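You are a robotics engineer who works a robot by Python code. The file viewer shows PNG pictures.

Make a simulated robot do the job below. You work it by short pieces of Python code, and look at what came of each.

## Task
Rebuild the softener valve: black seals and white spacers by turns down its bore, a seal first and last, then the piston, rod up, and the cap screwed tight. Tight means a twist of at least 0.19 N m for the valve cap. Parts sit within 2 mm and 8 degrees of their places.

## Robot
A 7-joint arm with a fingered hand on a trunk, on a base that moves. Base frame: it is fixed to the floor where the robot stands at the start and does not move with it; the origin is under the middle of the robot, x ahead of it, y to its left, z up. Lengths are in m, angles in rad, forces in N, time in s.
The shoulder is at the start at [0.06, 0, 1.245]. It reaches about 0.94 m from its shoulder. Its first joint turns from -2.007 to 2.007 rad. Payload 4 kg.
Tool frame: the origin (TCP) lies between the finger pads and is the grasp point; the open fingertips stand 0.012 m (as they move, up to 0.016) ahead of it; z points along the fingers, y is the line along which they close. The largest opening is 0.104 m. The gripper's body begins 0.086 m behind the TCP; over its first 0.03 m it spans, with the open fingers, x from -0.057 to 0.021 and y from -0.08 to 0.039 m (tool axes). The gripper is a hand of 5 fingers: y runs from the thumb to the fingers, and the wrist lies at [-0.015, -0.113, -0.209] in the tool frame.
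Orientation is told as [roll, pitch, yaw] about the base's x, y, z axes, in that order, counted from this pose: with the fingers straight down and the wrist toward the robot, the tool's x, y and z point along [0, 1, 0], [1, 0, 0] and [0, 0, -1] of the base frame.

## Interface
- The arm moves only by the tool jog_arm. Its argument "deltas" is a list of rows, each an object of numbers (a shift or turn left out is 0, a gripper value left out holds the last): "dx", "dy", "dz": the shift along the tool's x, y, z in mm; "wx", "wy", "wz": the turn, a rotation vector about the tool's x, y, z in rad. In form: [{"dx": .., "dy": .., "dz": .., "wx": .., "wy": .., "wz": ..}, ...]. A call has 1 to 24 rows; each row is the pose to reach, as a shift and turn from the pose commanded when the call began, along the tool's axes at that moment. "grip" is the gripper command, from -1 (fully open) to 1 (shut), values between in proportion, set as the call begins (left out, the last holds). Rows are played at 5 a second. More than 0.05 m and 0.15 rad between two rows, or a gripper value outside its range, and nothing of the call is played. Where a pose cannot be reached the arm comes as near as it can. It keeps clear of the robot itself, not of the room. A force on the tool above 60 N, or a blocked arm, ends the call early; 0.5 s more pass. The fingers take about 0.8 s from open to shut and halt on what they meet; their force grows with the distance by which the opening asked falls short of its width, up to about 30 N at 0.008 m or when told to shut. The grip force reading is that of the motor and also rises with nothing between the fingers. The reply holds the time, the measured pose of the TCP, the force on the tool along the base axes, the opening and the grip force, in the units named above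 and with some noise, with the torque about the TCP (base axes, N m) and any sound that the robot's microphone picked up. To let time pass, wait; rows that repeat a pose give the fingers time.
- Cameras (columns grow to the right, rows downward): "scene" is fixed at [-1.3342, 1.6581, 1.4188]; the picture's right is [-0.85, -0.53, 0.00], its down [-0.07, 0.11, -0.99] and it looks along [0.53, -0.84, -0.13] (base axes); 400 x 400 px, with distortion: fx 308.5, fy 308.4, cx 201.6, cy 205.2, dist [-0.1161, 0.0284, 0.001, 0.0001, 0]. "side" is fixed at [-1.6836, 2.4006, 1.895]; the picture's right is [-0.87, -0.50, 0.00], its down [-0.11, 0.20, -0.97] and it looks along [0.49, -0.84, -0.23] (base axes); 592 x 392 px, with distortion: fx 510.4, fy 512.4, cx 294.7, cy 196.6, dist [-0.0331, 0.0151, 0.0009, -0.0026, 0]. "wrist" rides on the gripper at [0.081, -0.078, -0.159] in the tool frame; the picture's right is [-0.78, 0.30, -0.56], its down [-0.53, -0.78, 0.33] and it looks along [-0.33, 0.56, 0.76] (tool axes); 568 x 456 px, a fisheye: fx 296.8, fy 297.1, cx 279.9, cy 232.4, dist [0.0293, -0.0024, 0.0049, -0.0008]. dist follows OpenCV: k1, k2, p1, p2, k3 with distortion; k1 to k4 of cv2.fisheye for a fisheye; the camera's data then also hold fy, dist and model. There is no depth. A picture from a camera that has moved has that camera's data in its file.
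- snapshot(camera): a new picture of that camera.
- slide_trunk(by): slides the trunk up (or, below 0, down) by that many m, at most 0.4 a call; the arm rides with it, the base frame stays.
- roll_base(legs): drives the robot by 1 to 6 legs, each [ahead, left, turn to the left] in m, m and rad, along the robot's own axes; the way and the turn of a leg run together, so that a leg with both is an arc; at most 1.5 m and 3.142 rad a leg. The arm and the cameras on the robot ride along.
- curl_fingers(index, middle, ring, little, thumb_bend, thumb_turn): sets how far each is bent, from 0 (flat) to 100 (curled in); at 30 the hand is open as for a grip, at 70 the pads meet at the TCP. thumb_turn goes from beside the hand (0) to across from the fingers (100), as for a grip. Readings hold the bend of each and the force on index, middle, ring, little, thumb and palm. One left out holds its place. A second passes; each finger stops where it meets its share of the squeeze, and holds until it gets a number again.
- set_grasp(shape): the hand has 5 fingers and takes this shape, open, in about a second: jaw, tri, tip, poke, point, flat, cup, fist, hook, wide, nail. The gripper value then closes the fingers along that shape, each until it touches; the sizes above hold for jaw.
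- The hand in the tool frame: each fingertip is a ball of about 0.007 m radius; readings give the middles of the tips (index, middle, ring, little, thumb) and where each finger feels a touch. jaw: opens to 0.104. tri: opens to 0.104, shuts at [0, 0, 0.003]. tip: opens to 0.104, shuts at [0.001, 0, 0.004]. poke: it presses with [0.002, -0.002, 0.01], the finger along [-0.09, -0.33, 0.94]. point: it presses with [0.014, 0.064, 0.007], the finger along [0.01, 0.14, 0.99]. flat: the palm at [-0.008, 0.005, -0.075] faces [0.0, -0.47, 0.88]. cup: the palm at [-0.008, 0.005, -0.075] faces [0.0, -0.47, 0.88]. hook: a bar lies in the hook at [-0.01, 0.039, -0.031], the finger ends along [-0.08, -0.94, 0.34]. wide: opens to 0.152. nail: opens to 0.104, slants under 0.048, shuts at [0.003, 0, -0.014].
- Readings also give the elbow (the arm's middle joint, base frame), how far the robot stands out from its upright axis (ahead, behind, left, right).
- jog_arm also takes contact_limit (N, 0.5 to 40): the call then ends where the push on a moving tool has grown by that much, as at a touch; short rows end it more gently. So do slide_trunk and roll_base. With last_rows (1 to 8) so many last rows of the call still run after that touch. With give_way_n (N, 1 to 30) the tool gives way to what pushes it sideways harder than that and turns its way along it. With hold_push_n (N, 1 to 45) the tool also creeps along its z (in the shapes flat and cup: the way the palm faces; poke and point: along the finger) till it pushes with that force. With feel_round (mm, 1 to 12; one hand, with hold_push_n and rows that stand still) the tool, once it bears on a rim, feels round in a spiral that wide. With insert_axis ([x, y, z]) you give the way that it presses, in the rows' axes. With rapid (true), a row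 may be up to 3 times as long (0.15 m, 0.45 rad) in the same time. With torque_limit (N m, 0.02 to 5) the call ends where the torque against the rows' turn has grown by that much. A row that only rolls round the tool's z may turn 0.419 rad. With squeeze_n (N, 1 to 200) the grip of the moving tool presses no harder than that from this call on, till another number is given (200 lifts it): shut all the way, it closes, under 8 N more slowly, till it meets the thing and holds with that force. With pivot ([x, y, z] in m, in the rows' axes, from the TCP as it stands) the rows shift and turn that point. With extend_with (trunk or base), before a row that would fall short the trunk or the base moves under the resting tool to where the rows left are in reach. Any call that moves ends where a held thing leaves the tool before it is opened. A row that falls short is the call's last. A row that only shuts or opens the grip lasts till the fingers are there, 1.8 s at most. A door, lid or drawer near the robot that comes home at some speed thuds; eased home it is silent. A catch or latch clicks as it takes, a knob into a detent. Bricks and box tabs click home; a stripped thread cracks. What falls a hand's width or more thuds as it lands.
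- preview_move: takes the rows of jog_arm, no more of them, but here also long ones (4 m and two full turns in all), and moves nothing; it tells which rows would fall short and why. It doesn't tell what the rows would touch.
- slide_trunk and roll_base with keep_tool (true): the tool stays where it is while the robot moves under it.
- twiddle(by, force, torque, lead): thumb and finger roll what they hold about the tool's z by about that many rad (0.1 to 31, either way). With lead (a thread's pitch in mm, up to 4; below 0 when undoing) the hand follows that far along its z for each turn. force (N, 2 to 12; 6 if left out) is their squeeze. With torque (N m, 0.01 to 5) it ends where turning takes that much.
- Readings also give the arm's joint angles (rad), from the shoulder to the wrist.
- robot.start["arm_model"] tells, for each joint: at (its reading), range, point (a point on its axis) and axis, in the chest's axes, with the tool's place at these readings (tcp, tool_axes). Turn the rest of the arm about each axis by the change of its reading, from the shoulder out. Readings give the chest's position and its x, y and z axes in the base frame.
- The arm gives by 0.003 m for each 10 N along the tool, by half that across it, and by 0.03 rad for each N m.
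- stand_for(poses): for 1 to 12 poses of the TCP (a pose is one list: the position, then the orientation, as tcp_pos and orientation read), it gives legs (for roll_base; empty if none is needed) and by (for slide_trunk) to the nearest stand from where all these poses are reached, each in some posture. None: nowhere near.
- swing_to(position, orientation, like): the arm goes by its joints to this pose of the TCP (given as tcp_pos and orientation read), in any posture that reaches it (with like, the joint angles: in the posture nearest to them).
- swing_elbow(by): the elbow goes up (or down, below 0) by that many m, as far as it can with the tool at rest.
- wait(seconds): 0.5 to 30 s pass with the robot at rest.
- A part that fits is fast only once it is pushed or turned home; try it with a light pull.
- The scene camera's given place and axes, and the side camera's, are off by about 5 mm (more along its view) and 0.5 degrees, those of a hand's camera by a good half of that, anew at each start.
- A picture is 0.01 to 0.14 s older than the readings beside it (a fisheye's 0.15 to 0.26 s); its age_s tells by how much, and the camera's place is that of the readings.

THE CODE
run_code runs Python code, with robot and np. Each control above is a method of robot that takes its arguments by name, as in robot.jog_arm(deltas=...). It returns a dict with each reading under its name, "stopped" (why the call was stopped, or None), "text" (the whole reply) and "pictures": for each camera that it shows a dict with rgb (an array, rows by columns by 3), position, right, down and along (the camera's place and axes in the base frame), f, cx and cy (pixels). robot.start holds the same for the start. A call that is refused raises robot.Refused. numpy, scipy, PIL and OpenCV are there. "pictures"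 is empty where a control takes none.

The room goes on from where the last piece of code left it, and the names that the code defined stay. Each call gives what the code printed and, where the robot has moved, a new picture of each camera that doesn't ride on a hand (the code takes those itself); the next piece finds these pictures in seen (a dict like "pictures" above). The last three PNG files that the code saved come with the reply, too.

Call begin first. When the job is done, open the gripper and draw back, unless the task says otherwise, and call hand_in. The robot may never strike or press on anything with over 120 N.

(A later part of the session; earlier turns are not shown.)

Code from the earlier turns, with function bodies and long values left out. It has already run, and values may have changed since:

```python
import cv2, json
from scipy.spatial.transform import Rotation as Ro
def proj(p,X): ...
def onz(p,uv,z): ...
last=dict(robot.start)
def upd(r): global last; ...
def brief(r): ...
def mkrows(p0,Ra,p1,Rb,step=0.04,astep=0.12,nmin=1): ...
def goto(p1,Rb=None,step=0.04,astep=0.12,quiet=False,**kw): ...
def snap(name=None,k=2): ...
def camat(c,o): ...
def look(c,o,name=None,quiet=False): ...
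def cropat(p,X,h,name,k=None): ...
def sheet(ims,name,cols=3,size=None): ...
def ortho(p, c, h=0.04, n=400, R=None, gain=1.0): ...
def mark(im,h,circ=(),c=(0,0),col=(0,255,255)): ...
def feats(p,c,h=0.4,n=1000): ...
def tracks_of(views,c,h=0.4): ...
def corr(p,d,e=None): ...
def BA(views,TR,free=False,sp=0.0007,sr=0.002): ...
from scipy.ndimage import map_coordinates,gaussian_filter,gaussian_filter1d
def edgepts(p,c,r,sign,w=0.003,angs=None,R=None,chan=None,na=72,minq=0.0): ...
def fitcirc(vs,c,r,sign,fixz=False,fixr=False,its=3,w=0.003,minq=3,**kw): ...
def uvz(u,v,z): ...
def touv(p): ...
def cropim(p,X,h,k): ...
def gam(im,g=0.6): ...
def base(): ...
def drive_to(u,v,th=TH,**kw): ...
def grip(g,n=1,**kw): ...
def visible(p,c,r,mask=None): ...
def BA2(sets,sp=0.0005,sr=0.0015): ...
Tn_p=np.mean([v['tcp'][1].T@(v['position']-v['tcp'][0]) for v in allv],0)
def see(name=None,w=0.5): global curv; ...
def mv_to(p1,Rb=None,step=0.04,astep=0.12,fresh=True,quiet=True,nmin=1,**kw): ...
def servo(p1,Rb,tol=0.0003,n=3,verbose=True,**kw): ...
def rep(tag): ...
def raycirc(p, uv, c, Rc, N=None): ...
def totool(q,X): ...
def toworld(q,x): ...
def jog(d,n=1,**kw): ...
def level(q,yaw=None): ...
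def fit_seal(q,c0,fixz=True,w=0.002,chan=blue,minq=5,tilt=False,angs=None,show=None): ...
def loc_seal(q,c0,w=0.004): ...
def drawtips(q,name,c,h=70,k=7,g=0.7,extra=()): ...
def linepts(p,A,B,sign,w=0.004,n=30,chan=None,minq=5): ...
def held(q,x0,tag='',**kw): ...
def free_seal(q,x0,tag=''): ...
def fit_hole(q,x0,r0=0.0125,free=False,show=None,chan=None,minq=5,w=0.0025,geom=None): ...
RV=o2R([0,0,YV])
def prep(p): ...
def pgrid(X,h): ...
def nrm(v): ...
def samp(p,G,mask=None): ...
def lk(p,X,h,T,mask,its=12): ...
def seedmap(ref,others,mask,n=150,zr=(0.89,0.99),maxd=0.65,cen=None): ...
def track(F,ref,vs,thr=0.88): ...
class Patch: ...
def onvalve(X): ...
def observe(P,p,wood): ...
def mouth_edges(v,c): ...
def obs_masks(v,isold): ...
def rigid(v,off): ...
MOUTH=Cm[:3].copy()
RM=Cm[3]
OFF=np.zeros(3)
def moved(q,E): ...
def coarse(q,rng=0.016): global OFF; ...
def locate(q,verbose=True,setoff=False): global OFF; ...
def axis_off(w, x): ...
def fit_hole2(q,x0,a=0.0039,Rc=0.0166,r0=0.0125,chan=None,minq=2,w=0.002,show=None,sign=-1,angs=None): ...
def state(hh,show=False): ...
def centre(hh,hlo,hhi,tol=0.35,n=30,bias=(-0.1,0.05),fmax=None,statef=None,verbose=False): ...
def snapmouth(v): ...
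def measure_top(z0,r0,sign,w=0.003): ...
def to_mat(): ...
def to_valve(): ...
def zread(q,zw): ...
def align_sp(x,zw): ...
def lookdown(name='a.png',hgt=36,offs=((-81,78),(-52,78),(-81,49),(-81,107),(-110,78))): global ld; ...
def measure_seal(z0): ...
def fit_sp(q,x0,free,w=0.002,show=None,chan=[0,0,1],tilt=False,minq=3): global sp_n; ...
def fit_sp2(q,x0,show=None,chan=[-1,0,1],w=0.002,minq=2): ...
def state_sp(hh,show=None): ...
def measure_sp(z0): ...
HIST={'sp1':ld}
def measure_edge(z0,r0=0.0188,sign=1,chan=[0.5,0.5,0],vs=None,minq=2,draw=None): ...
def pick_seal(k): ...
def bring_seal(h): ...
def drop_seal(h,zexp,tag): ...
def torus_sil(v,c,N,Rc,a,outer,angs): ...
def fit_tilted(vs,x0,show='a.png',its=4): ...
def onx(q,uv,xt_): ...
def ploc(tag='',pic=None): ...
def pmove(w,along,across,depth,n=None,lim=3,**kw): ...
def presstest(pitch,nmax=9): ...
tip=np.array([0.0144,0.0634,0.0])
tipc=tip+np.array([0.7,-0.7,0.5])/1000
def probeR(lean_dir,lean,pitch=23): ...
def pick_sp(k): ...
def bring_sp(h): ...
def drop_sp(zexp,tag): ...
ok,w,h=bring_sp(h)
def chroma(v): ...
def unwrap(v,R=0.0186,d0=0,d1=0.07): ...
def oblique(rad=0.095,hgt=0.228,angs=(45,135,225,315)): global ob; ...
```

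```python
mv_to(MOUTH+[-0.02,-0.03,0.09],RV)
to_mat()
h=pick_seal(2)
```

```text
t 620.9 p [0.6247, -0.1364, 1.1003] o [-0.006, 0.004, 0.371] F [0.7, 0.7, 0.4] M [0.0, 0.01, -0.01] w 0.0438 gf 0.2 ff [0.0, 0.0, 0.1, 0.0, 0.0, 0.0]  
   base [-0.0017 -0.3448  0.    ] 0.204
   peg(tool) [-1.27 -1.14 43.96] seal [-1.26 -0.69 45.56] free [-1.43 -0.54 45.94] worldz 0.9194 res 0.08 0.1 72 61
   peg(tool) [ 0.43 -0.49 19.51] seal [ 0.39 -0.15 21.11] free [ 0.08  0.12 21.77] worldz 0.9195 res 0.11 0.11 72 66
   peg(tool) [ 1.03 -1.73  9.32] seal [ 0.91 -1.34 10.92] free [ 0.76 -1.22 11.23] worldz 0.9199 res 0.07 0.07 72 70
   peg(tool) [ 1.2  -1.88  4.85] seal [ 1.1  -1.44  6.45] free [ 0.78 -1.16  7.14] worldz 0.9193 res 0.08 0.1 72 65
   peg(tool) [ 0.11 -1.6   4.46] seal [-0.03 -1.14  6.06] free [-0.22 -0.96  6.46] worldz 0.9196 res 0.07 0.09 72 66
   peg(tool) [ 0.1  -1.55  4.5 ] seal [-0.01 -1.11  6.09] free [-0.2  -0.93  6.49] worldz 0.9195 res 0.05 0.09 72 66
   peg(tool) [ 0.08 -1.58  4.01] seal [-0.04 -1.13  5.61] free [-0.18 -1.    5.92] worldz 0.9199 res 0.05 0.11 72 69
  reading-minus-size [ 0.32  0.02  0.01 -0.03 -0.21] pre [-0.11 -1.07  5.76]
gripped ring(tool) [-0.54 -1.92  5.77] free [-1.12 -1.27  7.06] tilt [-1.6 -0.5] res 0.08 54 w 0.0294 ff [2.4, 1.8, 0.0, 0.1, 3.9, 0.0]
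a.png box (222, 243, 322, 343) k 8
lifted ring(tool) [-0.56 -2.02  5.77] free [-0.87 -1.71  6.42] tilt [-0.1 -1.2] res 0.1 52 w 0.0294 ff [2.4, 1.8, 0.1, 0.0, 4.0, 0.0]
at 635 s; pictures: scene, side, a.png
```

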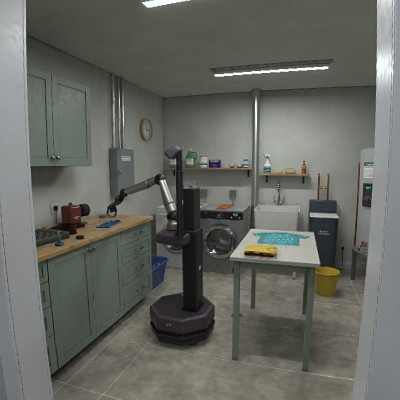

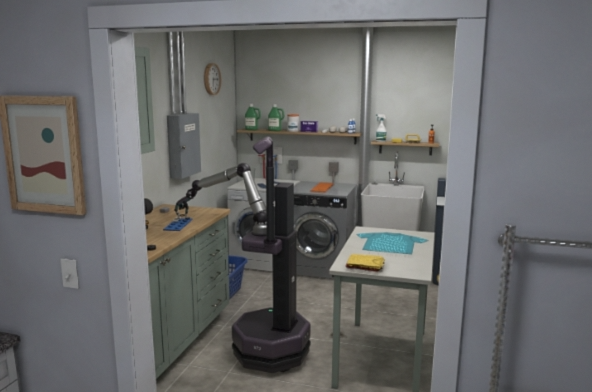

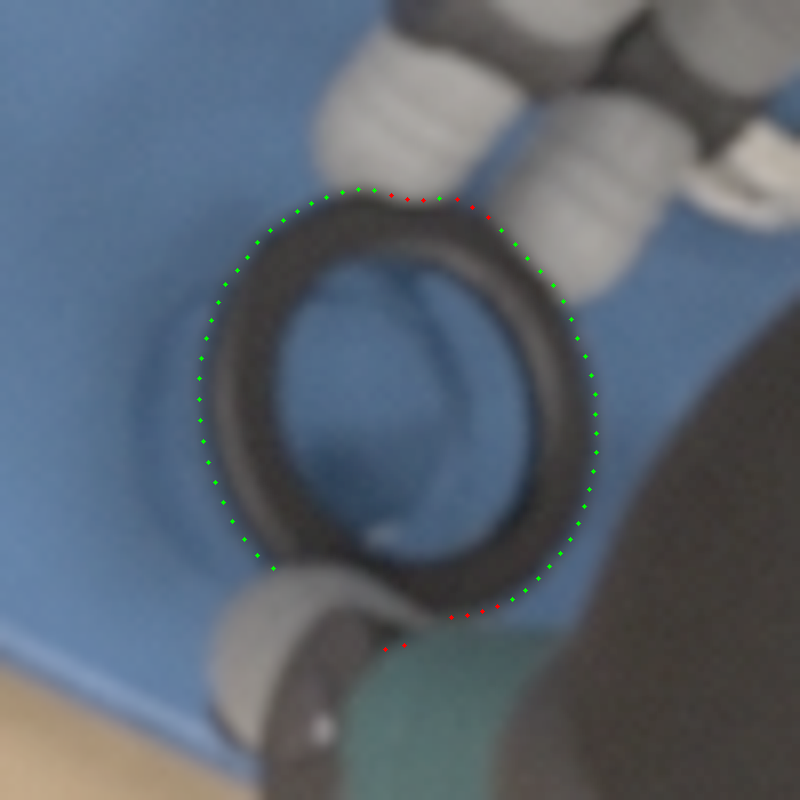

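```python
ok,h=bring_seal(h);print(ok)
if ok: drop_seal(h,MOUTH[2]-0.036,'s3')
```

```text
t 641.1 p [0.3921, 0.7912, 1.0996] o [0.0, -0.004, 0.478] F [0.4, 0.4, -0.9] M [0.01, -0.01, 0.01] w 0.0294 gf 2.6 ff [2.1, 1.8, 0.1, 0.0, 3.8, 0.0]  
   | touch: [[0.0067, 0.015, 0.0042], [-0.0061, 0.0171, 0.0045], -, -, [0.0002, -0.0186, 0.0034]]
   base [-0.007   0.6042  0.    ] 0.271
   hole [-0.65 -1.43  5.77] Rc,a 16.01 3.19 res 0.07 72
coarse (np.float64(0.9641681766755841), np.float64(0.0), np.float64(0.0))
   loc n 60 res 0.4 E [-0.5 -0.3 -0.1  0.4  0.   0.2] mouth(tool) [ 1.12  0.67 38.66] tilt [ 3.2 -1.9]
   loc n 65 res 0.55 E [ 0.2 -0.7  0.7  0.8 -0.8  1.3] mouth(tool) [-0.88 -1.96 22.  ] tilt [ 3.4 -2.9]
   loc n 66 res 0.57 E [ 0.3 -1.3 -0.6  1.2 -0.2  0.4] mouth(tool) [-1.89 -1.19 15.05] tilt [ 3.5 -2.4]
   hole [-0.8  -1.38  5.77] 16.6 0.09 63 | red [-0.69 -1.49  5.77] 16.58 0.07 59
  => off [-1.12  0.27] height 9.29 [2.1, 1.8, 0.0, 0.1, 3.9, 0.0]
0 off [-1.16  0.25] h 9.38 x [-0.71 -1.42  5.77] [2.3, 1.8, 0.1, 0.1, 3.8, 0.1]
1 off [1.2  0.07] h 8.44 x [-0.68 -1.51  5.77] [2.2, 1.9, 0.0, 0.0, 3.9, 0.0]
2 off [ 0.71 -0.24] h 7.42 x [-0.71 -1.48  5.77] [2.3, 1.9, 0.0, 0.0, 3.9, 0.0]
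3 off [-0.09 -0.56] h 7.55 x [-0.75 -1.42  5.77] [2.2, 1.8, 0.0, 0.1, 3.9, 0.1]
4 off [0.55 0.3 ] h 7.56 x [-0.72 -1.44  5.77] [2.2, 1.8, 0.0, 0.1, 3.7, 0.0]
5 off [-0.2  -0.08] h 7.77 x [-0.78 -1.4   5.77] [2.1, 1.8, 0.0, 0.0, 3.7, 0.0]
a.png box (206, 235, 326, 355) k 8
True
0 off [-0.2  -0.07] h 7.82 x [-0.77 -1.39  5.77] [2.2, 1.8, 0.0, 0.0, 3.8, 0.0]
t 653.7 p [0.4186, 0.9233, 0.9981] o [0.001, -0.002, 0.548] F [0.3, -0.3, 1.0] M [-0.01, 0.0, 0.02] w 0.0412 gf 0.0 ff [0.0, 0.1, 0.1, 0.1, 0.1, 0.0]  
   | mean force: [0.11, -0.07, 0.31]
   | joints allow a turn about the tool's z of: [1.92, -1.92]
   loc n 63 res 0.43 E [ 0.6 -0.7 -1.7  0.2  0.7  0.2] mouth(tool) [-0.91 -1.43 13.55] tilt [ 3.6 -2.3]
b.png box (206, 234, 326, 354) k 8
seal: off [0.15 0.61] centre under rim 30.5 Rc 17.26 tilt deg [20.4 14.1] res 0.36
edge: off [-0.49  0.6 ] under rim 32.2 r 18.97 tilt deg [9.6 4.9] res 0.25 253
at 663 s; pictures: scene, side, b.png, a.png
```

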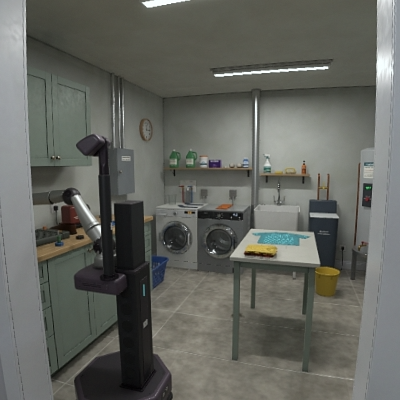

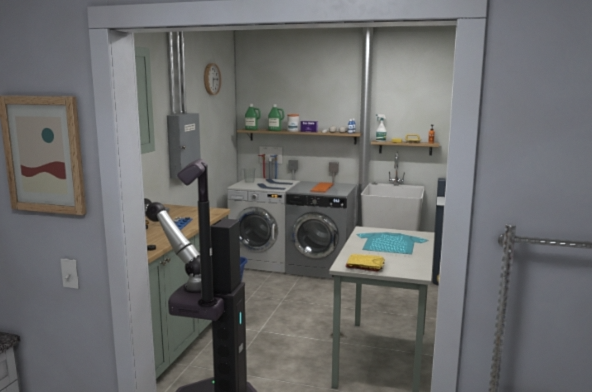

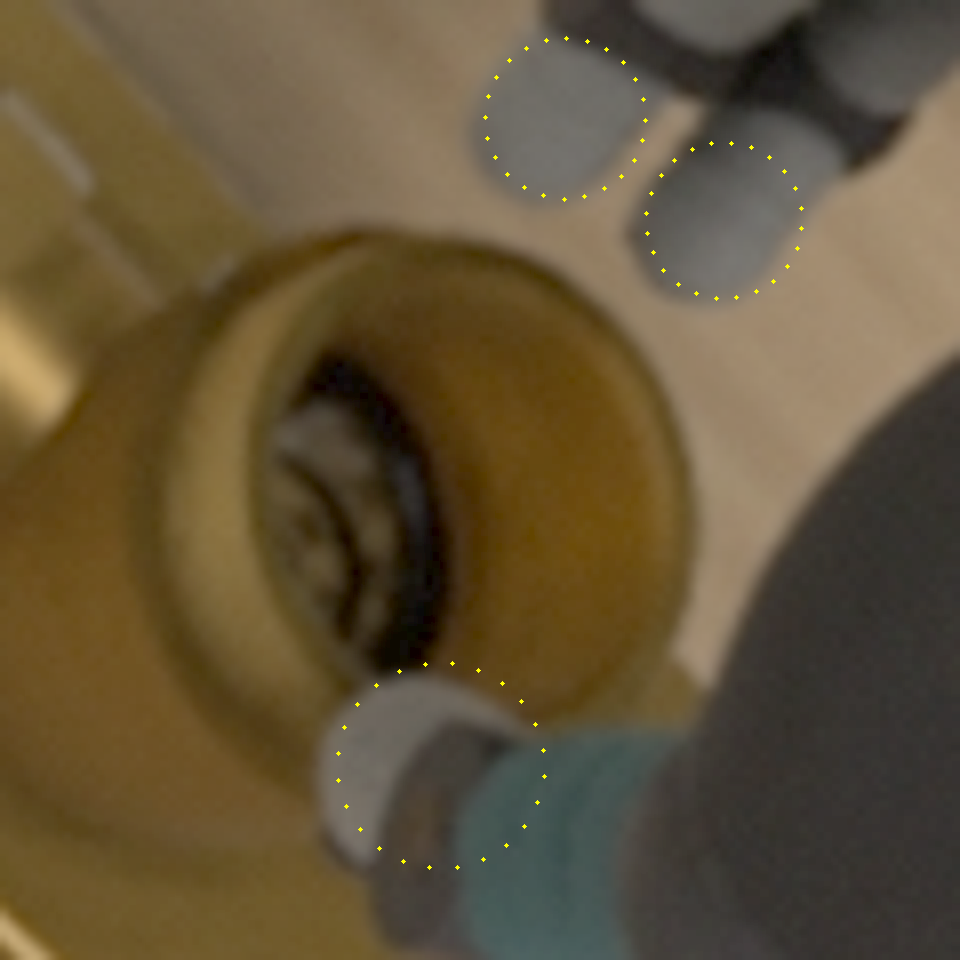

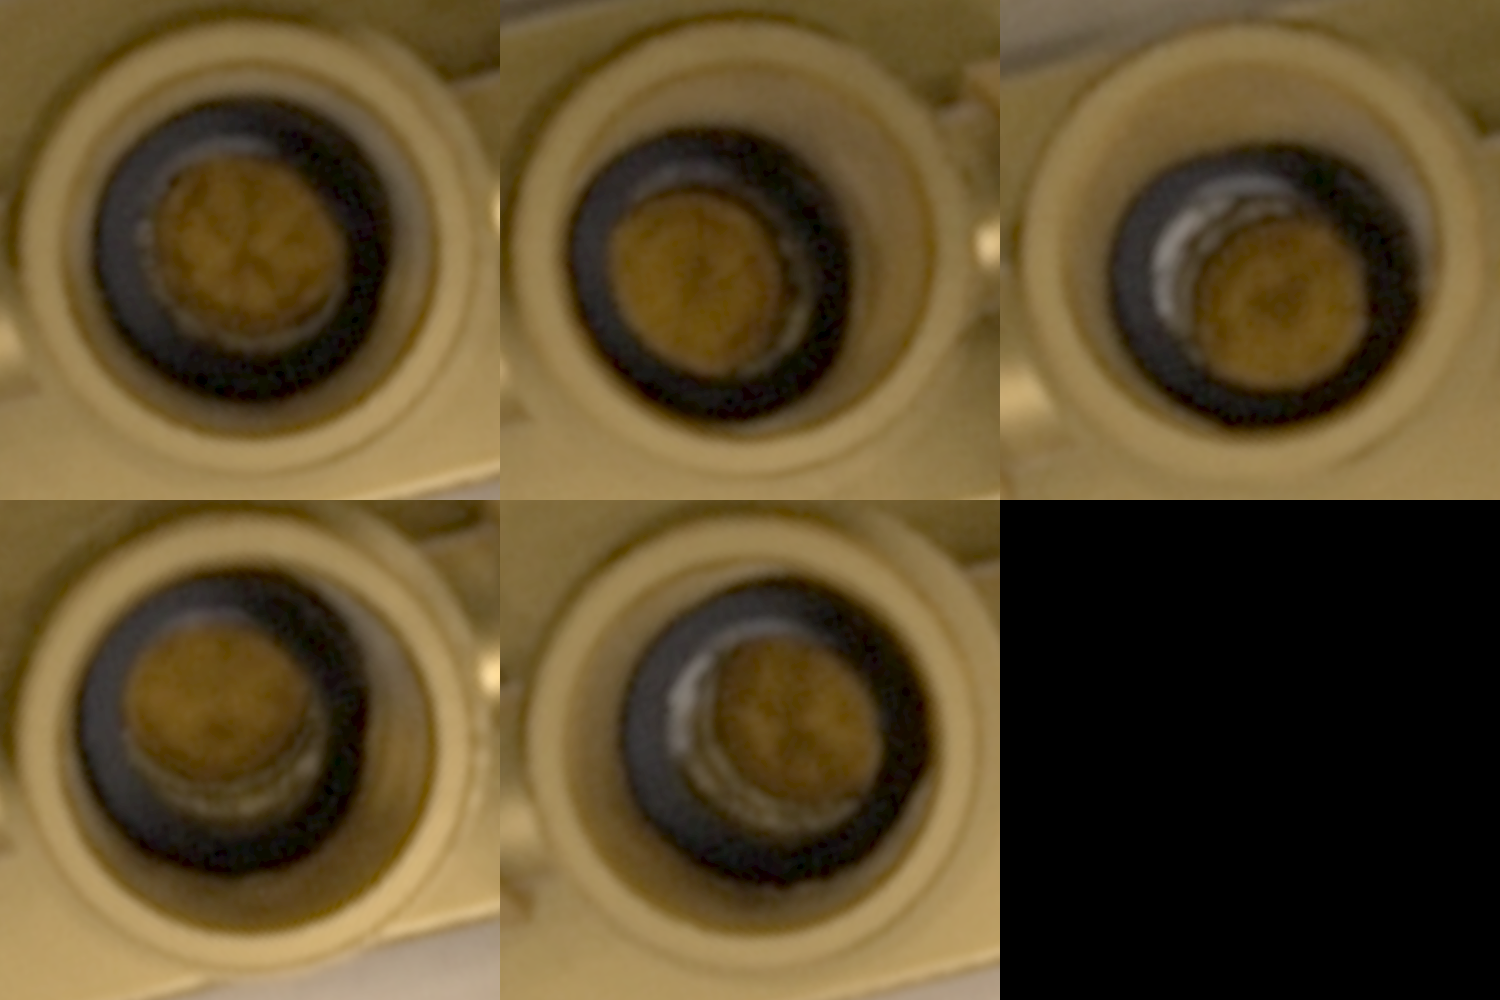

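```python
xt=fit_tilted(ld,[MOUTH[0]-0.0005,MOUTH[1]+0.001,MOUTH[2]-0.031,np.radians(18),np.radians(13),0.0028],show='c.png')
n=Ro.from_rotvec([xt[3],xt[4],0]).as_matrix()[:,2];hi=-n[:2]/np.linalg.norm(n[:2])
top_hi=(MOUTH[2]-xt[2])*1000-15.65*np.hypot(n[0],n[1])-2.8;print('top of high side',top_hi)
def probe_on():
    global tip,tipc
    mv_to(MOUTH+[-0.02,-0.02,0.10],RV)
    grip(-1,3,squeeze_n=200)
    upd(robot.set_grasp(shape='point'));upd(robot.wait(seconds=1.5))
    upd(robot.curl_fingers(thumb_bend=30,thumb_turn=100));upd(robot.wait(seconds=2));print(last['bend'],last['fingertips'])
    assert last['fingertips'][4][1]<-0.05
    tip=np.array(last['fingertips'][0]);tipc=tip+np.array([0.7,-0.7,0.5])/1000
def probe_off(w):
    pmove(w,2,-2,-30,lim=6);w=ploc()
    mv_to(w['tp']+[0,0,0.03]);mv_to(MOUTH+[-0.03,0,0.08],RV)
    upd(robot.set_grasp(shape='tri'));grip(0.0,2,squeeze_n=3)
def press(w,along,across,d0,d1,flim=1.5):
    pmove(w,along,across,d0);w=ploc('in')
    for dep in np.arange(d0+1.2,d1,1.2):
        r=pmove(w,along,across,dep,n=2,lim=4);w=ploc('d%.1f'%dep)
        if max(last['finger forces'])>flim or r['stopped']:break
    return w
probe_on();RP=probeR(hi,np.radians(3))
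mv_to(MOUTH+[0,0,0.06]-RP@tip,RP);mv_to(MOUTH+[0,0,0.025]-RP@tip,RP)
w=ploc('hover');pmove(w,7,-1,-12);w=ploc()
w=press(w,10.5,-1,top_hi-11,32)
```

```text
off [-1.06  1.1 ] under rim 28.8 tilt 24.0 high dir [-0.83  0.56] a 2.7 res 0.23
top of high side 19.60567643228679
[28.0, 100.0, 100.0, 100.0, 35.0, 97.0] [[0.0135, 0.0624, 0.0002], [-0.0099, -0.0072, -0.057], [-0.0252, -0.0111, -0.0625], [-0.0367, -0.0102, -0.067], [0.0002, -0.0589, 0.0014]]
hover tip along hi 1.1 across -2.3 depth -24.4 | tip [0.0135, 0.0624, 0.0002] [0.1, 0.0, 0.1, 0.1, 0.0, 0.0] ['mean force: [0.05, 0.32, 0.23]']
 tip along hi 6.5 across 1.2 depth -11.9 | tip [0.0135, 0.0624, 0.0002] [0.0, 0.0, 0.0, 0.0, 0.0, 0.1] ['mean force: [0.31, 0.32, 0.02]']
in tip along hi 10.4 across -2.0 depth 8.5 | tip [0.0135, 0.0624, 0.0002] [0.1, 0.0, 0.0, 0.0, 0.0, 0.0] ['mean force: [0.42, 0.08, 0.27]']
d9.8 tip along hi 11.3 across -0.2 depth 10.6 | tip [0.0135, 0.0624, 0.0002] [0.0, 0.0, 0.0, 0.0, 0.0, 0.0] ['mean force: [-0.22, -0.31, 0.6]']
d11.0 tip along hi 11.2 across -1.3 depth 11.3 | tip [0.0135, 0.0624, 0.0002] [0.0, 0.0, 0.1, 0.1, 0.0, 0.1] ['mean force: [-0.39, 0.13, -0.11]']
d12.2 tip along hi 10.3 across -0.8 depth 11.8 | tip [0.0135, 0.0624, 0.0002] [0.0, 0.0, 0.1, 0.1, 0.1, 0.0] ['mean force: [0.14, -0.1, -0.17]']
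d13.4 tip along hi 10.6 across -1.2 depth 13.9 | tip [0.0135, 0.0624, 0.0002] [0.0, 0.0, 0.0, 0.0, 0.0, 0.1] ['mean force: [-0.38, -0.23, 0.05]']
d14.6 tip along hi 11.1 across -0.8 depth 14.9 | tip [0.0135, 0.0624, 0.0002] [0.1, 0.0, 0.0, 0.0, 0.1, 0.1] ['mean force: [0.27, 0.07, 0.12]']
d15.8 tip along hi 9.6 across -1.1 depth 15.7 | tip [0.0135, 0.0624, 0.0002] [0.1, 0.1, 0.0, 0.1, 0.1, 0.0] ['mean force: [0.14, -0.01, -0.29]']
d17.0 tip along hi 11.1 across -0.2 depth 16.4 | tip [0.0135, 0.0624, 0.0002] [0.0, 0.0, 0.0, 0.1, 0.1, 0.0] ['mean force: [-0.6, -0.45, 0.09]']
d18.2 tip along hi 10.6 across -0.7 depth 17.9 | tip [0.0135, 0.0624, 0.0002] [0.0, 0.1, 0.0, 0.0, 0.1, 0.1] ['mean force: [-0.07, 0.05, -0.07]']
d19.4 tip along hi 10.3 across -1.6 depth 18.6 | tip [0.0135, 0.0624, 0.0002] [0.0, 0.1, 0.1, 0.1, 0.1, 0.1] ['mean force: [-0.01, -0.05, -0.43]']
d20.6 tip along hi 10.7 across -1.2 depth 21.7 | tip [0.0135, 0.0624, 0.0002] [0.0, 0.0, 0.1, 0.0, 0.0, 0.0] ['mean force: [-0.24, -0.08, 0.18]']
d21.8 tip along hi 10.2 across -1.1 depth 22.4 | tip [0.0135, 0.0624, 0.0002] [0.0, 0.0, 0.0, 0.1, 0.0, 0.1] ['mean force: [0.1, -0.07, -0.23]']
d23.0 tip along hi 10.3 across -1.1 depth 22.4 | tip [0.0135, 0.0624, 0.0002] [0.0, 0.0, 0.0, 0.0, 0.0, 0.0] ['mean force: [-0.2, -0.14, 0.0]']
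d24.2 tip along hi 9.9 across -0.7 depth 23.6 | tip [0.0135, 0.0624, 0.0002] [0.1, 0.0, 0.0, 0.0, 0.0, 0.0] ['mean force: [0.06, -0.15, -0.12]']
d25.4 tip along hi 11.1 across -1.0 depth 26.0 | tip [0.0135, 0.0624, 0.0002] [1.8, 0.0, 0.1, 0.1, 0.0, 0.1] ['mean force: [0.04, -0.22, 1.26]', 'touch: [[0.0189, 0.068, 0.005], -, -, -, -]']
at 698 s; pictures: scene, side, c.png
```

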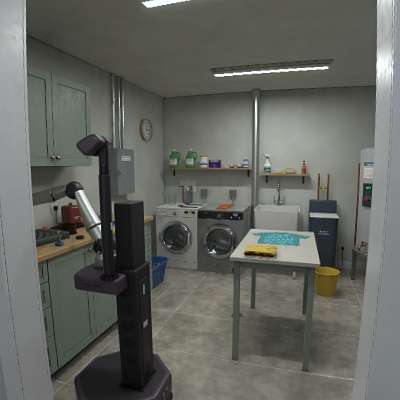

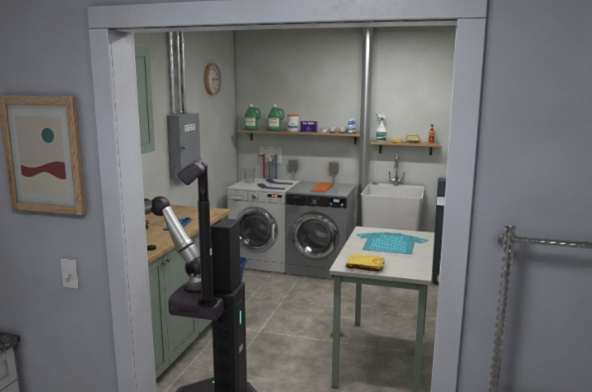

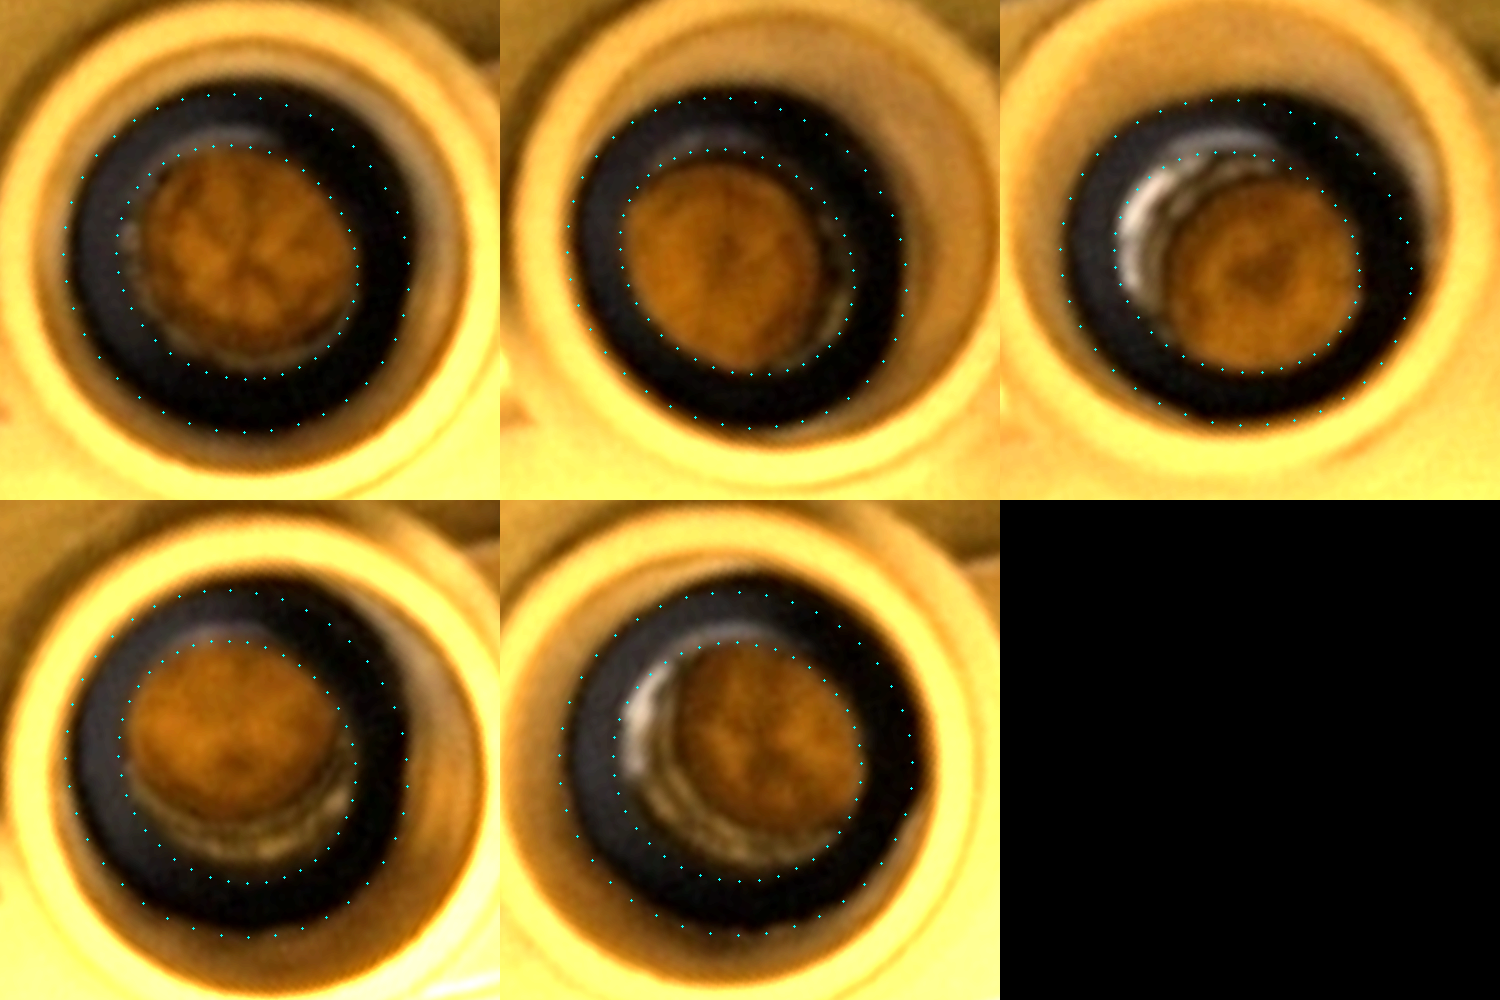

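```python
pmove(w,6,-1,12,lim=6);w=ploc()
probe_off(w)
lookdown();HIST['s3b']=ld;measure_edge(MOUTH[2]-0.0355)
xt=fit_tilted(ld,[MOUTH[0],MOUTH[1],MOUTH[2]-0.0355,0.02,0.02,0.0028],show='c.png')
```

```text
tip along hi 7.0 across -0.9 depth 13.4 | tip [0.0135, 0.0624, 0.0002] [0.1, 0.0, 0.1, 0.0, 0.0, 0.1] ['mean force: [0.18, 0.34, 0.38]']
 tip along hi 1.1 across -1.6 depth -31.0 | tip [0.0135, 0.0624, 0.0002] [0.0, 0.0, 0.0, 0.0, 0.0, 0.0] ['mean force: [-0.1, 0.05, 0.06]']
edge: off [0.02 0.05] under rim 36.7 r 18.9 tilt deg [3.5 5.9] res 0.1 251
off [-0.42  0.17] under rim 35.0 tilt 1.2 high dir [ 0.94 -0.34] a 2.96 res 0.24
at 717 s; pictures: scene, side, a.png, c.png
```

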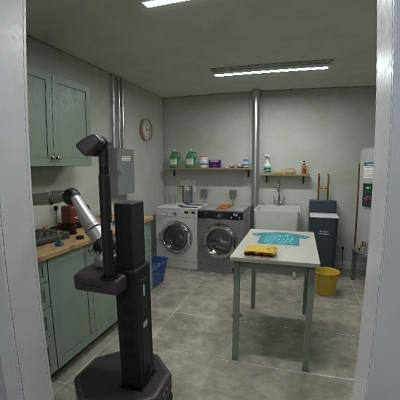

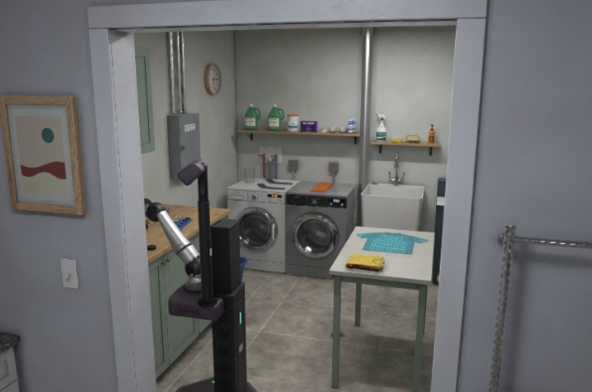

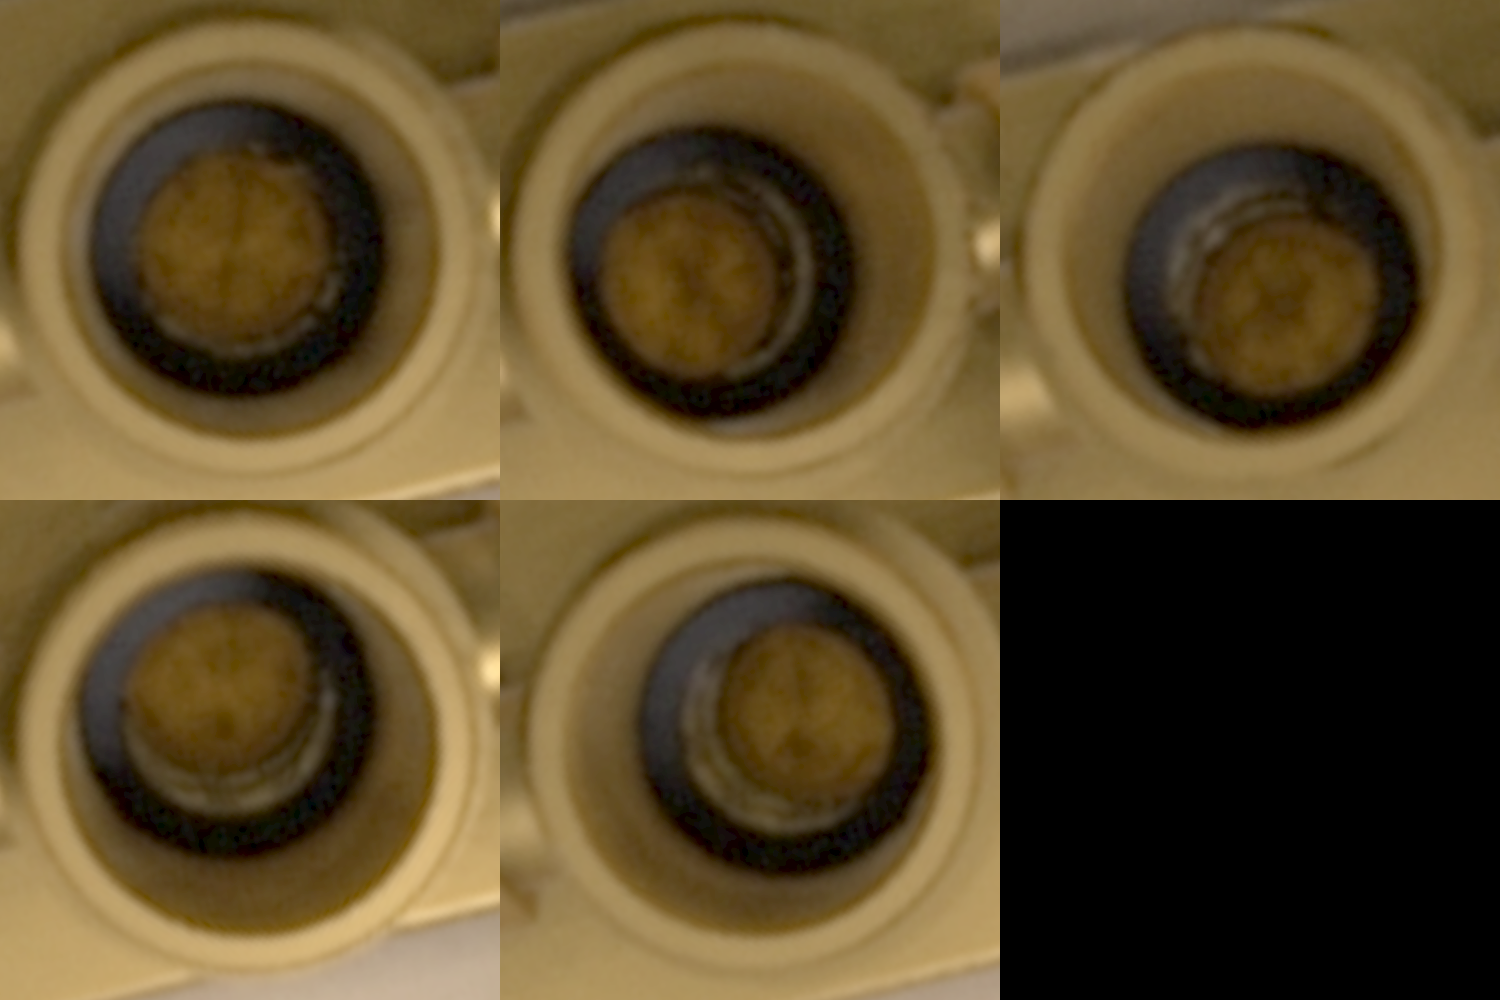

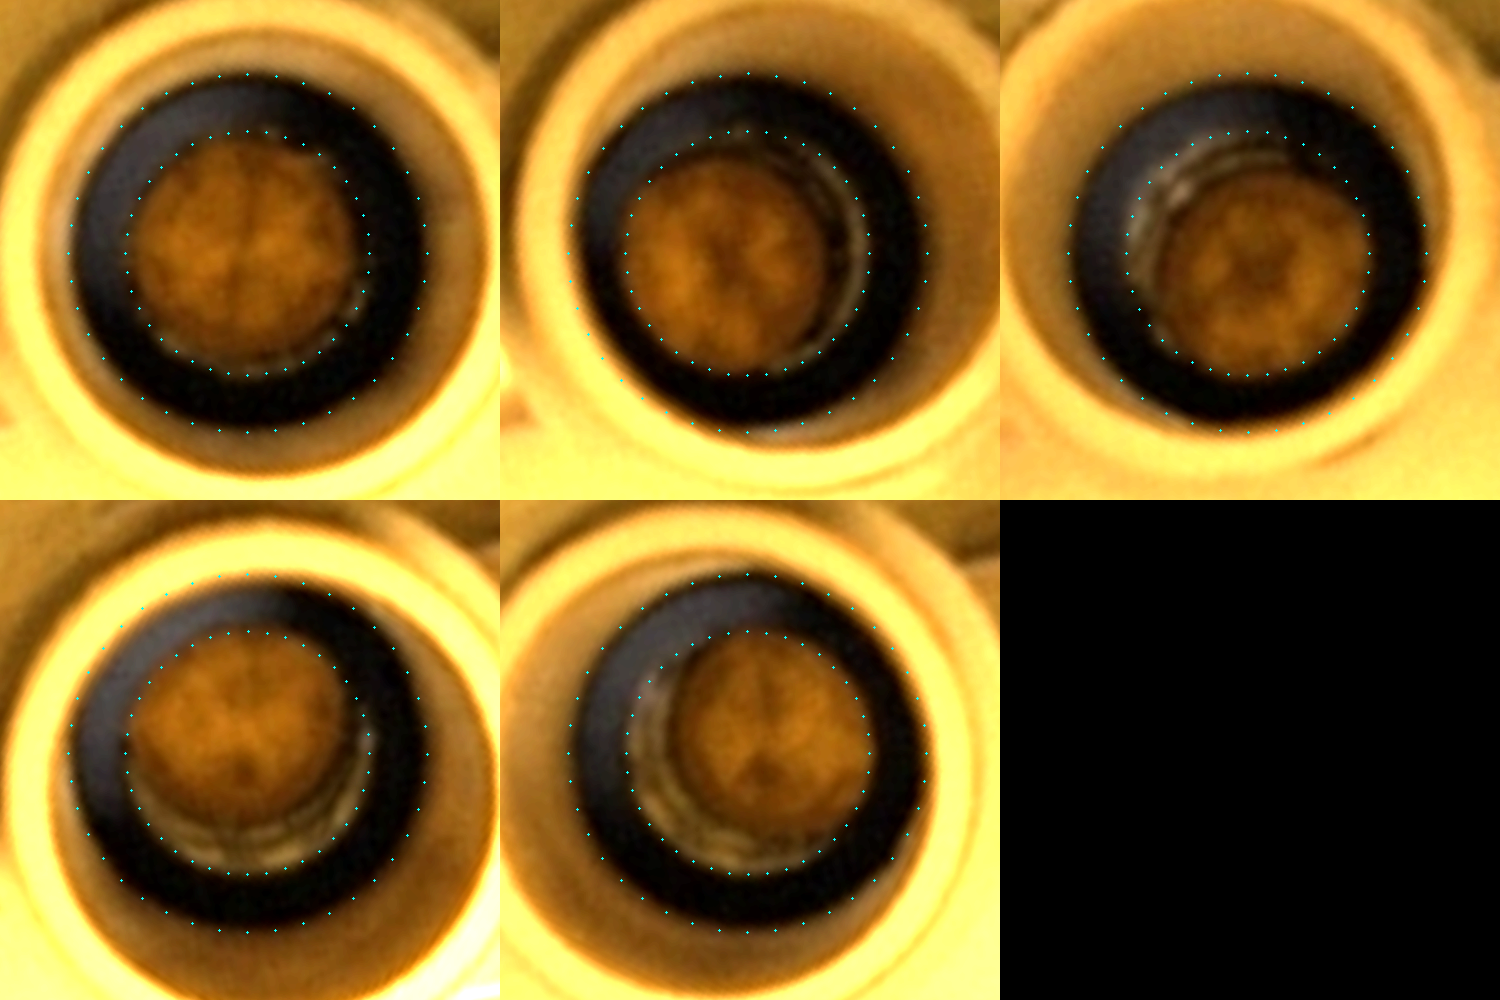

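```python
to_mat()
h=pick_sp(2)
```

```text
t 724.2 p [0.6665, -0.1254, 1.103] o [0.006, 0.004, 0.399] F [0.1, 0.4, 0.4] M [0.0, -0.02, 0.01] w 0.0523 gf 0.1 ff [0.0, 0.1, 0.0, 0.1, 0.1, 0.0]  
   base [ 0.0307 -0.3714  0.    ] 0.255
   sp [-0.81 -0.2  15.64] worldz 0.926 bias -0.22 tilt [0. 0.] res 0.04 75 / 77
   sp [-0.03 -0.43  5.87] worldz 0.9267 bias -0.22 tilt [0. 0.] res 0.06 76 / 77
   sp [0.11 0.05 3.07] worldz 0.9267 bias -0.2 tilt [0. 0.] res 0.06 73 / 76
   sp [-0.63  0.13  1.5 ] worldz 0.9269 bias -0.22 tilt [0. 0.] res 0.07 73 / 76
   sp [-0.65 -0.96  2.48] worldz 0.9286 bias -0.2 tilt [0. 0.] res 0.05 75 / 77
  reading-minus-size mm [0.71 0.78 1.62]
pre [-0.0008 -0.0008  0.0029]
   sp [-1.12 -1.24  2.88] worldz 0.9282 bias -0.32 tilt [-3.   1.5] res 0.1 62 / 74
a.png box (225, 242, 325, 342) k 8
   sp [-1.28 -1.17  2.88] worldz 0.9382 bias -0.41 tilt [-2.4  1.2] res 0.08 64 / 71
   sp [-1.37 -1.09  3.06] worldz 0.938 bias -0.41 tilt [-2.5  1.1] res 0.08 63 / 71
[2.0, 2.0, 0.1, 0.1, 3.7, 0.0]
at 738 s; pictures: scene, side, a.png
```

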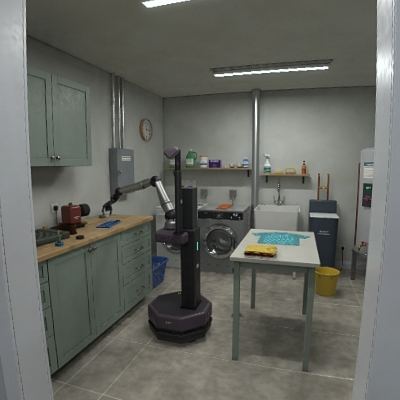

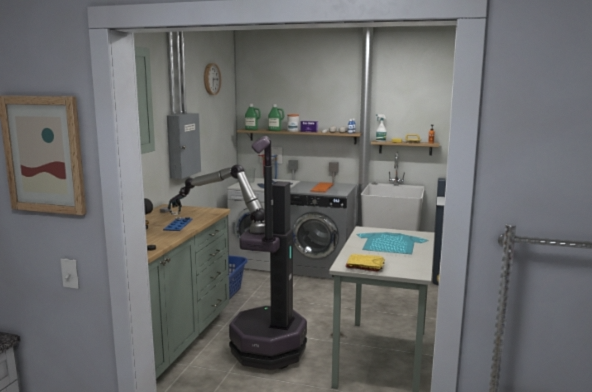

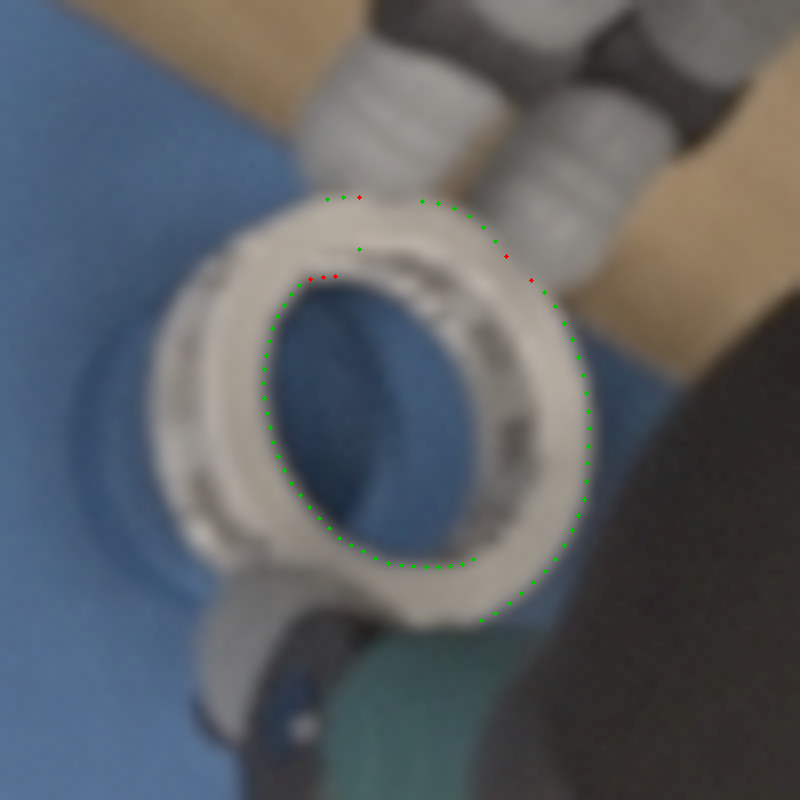

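```python
ok,w,h=bring_sp(h)
if ok: drop_sp(MOUTH[2]-0.023,'sp3')
```

```text
t 744.1 p [0.3827, 0.7781, 1.1003] o [-0.003, -0.001, 0.414] F [-0.1, 0.1, -0.2] M [-0.02, -0.01, -0.02] w 0.0303 gf 3.1 ff [2.0, 2.0, 0.0, 0.0, 3.7, 0.0]  
   | touch: [[0.0056, 0.016, 0.0036], [-0.0068, 0.0179, 0.0046], -, -, [0.0004, -0.0177, 0.0035]]
   base [0.0098 0.6125 0.    ] 0.246
   sp2 top [-0.83 -1.6   2.88] mid [-0.96 -1.48] H 8.48 bias -0.01 res 0.14 50 / 59
coarse (np.float64(0.9451014149186558), np.float64(-0.002), np.float64(0.0))
   loc n 62 res 0.34 E [-0.6  0.2 -1.4  0.8  0.9 -0. ] mouth(tool) [-0.09  0.67 39.09] tilt [-1.  -0.3]
   loc n 66 res 0.59 E [ 0.3  0.4 -0.2  1.8  1.7 -0.1] mouth(tool) [-0.49 -2.16 24.25] tilt [-0.5 -0.5]
   loc n 62 res 0.46 E [-0.5  0.2 -0.8  0.4 -0.5  0.1] mouth(tool) [-0.66 -1.82 16.67] tilt [-0.4 -0.5]
   sp2 top [-2.36 -0.96  2.88] mid [-1.66 -1.6 ] H 11.79 bias -0.39 res 0.19 38 / 59
  => off [ 0.99 -0.22] top height 13.79 [2.1, 2.1, 0.1, 0.0, 3.7, 0.1]
0 off [ 0.74 -0.38] h 13.88 x [-1.34 -1.43  2.88] [1.9, 2.0, 0.0, 0.0, 3.7, 0.1]
1 off [1.09 0.37] h 11.02 x [-2.11 -1.42  2.88] [2.0, 2.0, 0.1, 0.0, 3.6, 0.0]
2 off [ 0.53 -0.07] h 11.04 x [-2.41 -1.28  2.88] [2.1, 2.0, 0.0, 0.0, 3.7, 0.1]
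3 off [-0.08 -0.45] h 10.35 x [-2.51 -1.31  2.88] [2.0, 2.0, 0.0, 0.0, 3.6, 0.1]
4 off [-0.48 -0.51] h 10.44 x [-2.2  -1.27  2.88] [2.1, 2.0, 0.0, 0.1, 3.7, 0.0]
5 off [0.14 0.23] h 10.41 x [-2.45 -1.31  2.88] [1.9, 2.1, 0.0, 0.0, 3.7, 0.0]
t 756.0 p [0.4176, 0.9243, 0.9968] o [-0.001, 0.0, 0.549] F [-0.1, 0.5, -0.6] M [0.01, -0.01, -0.07] w 0.043 gf 0.1 ff [0.1, 0.0, 0.0, 0.0, 0.0, 0.1]  
   | mean force: [0.11, -0.01, 0.07]
   | joints allow a turn about the tool's z of: [2.094, -1.92]
   loc n 64 res 0.49 E [ 0.6 -0.3 -0.2  0.1  0.3  1.5] mouth(tool) [-2.21 -1.1  13.23] tilt [-0.3 -0.5]
b.png box (208, 235, 328, 355) k 8
edge: off [-0.08  0.52] under rim 22.3 r 19.04 tilt deg [-3.6 -8.4] res 0.15 247
spacer: off [-0.36 -0.11] top under rim 30.4 r 13.19 tilt deg [ 4.7 -2.5] res 0.18
at 765 s; pictures: scene, side, b.png, a.png
```

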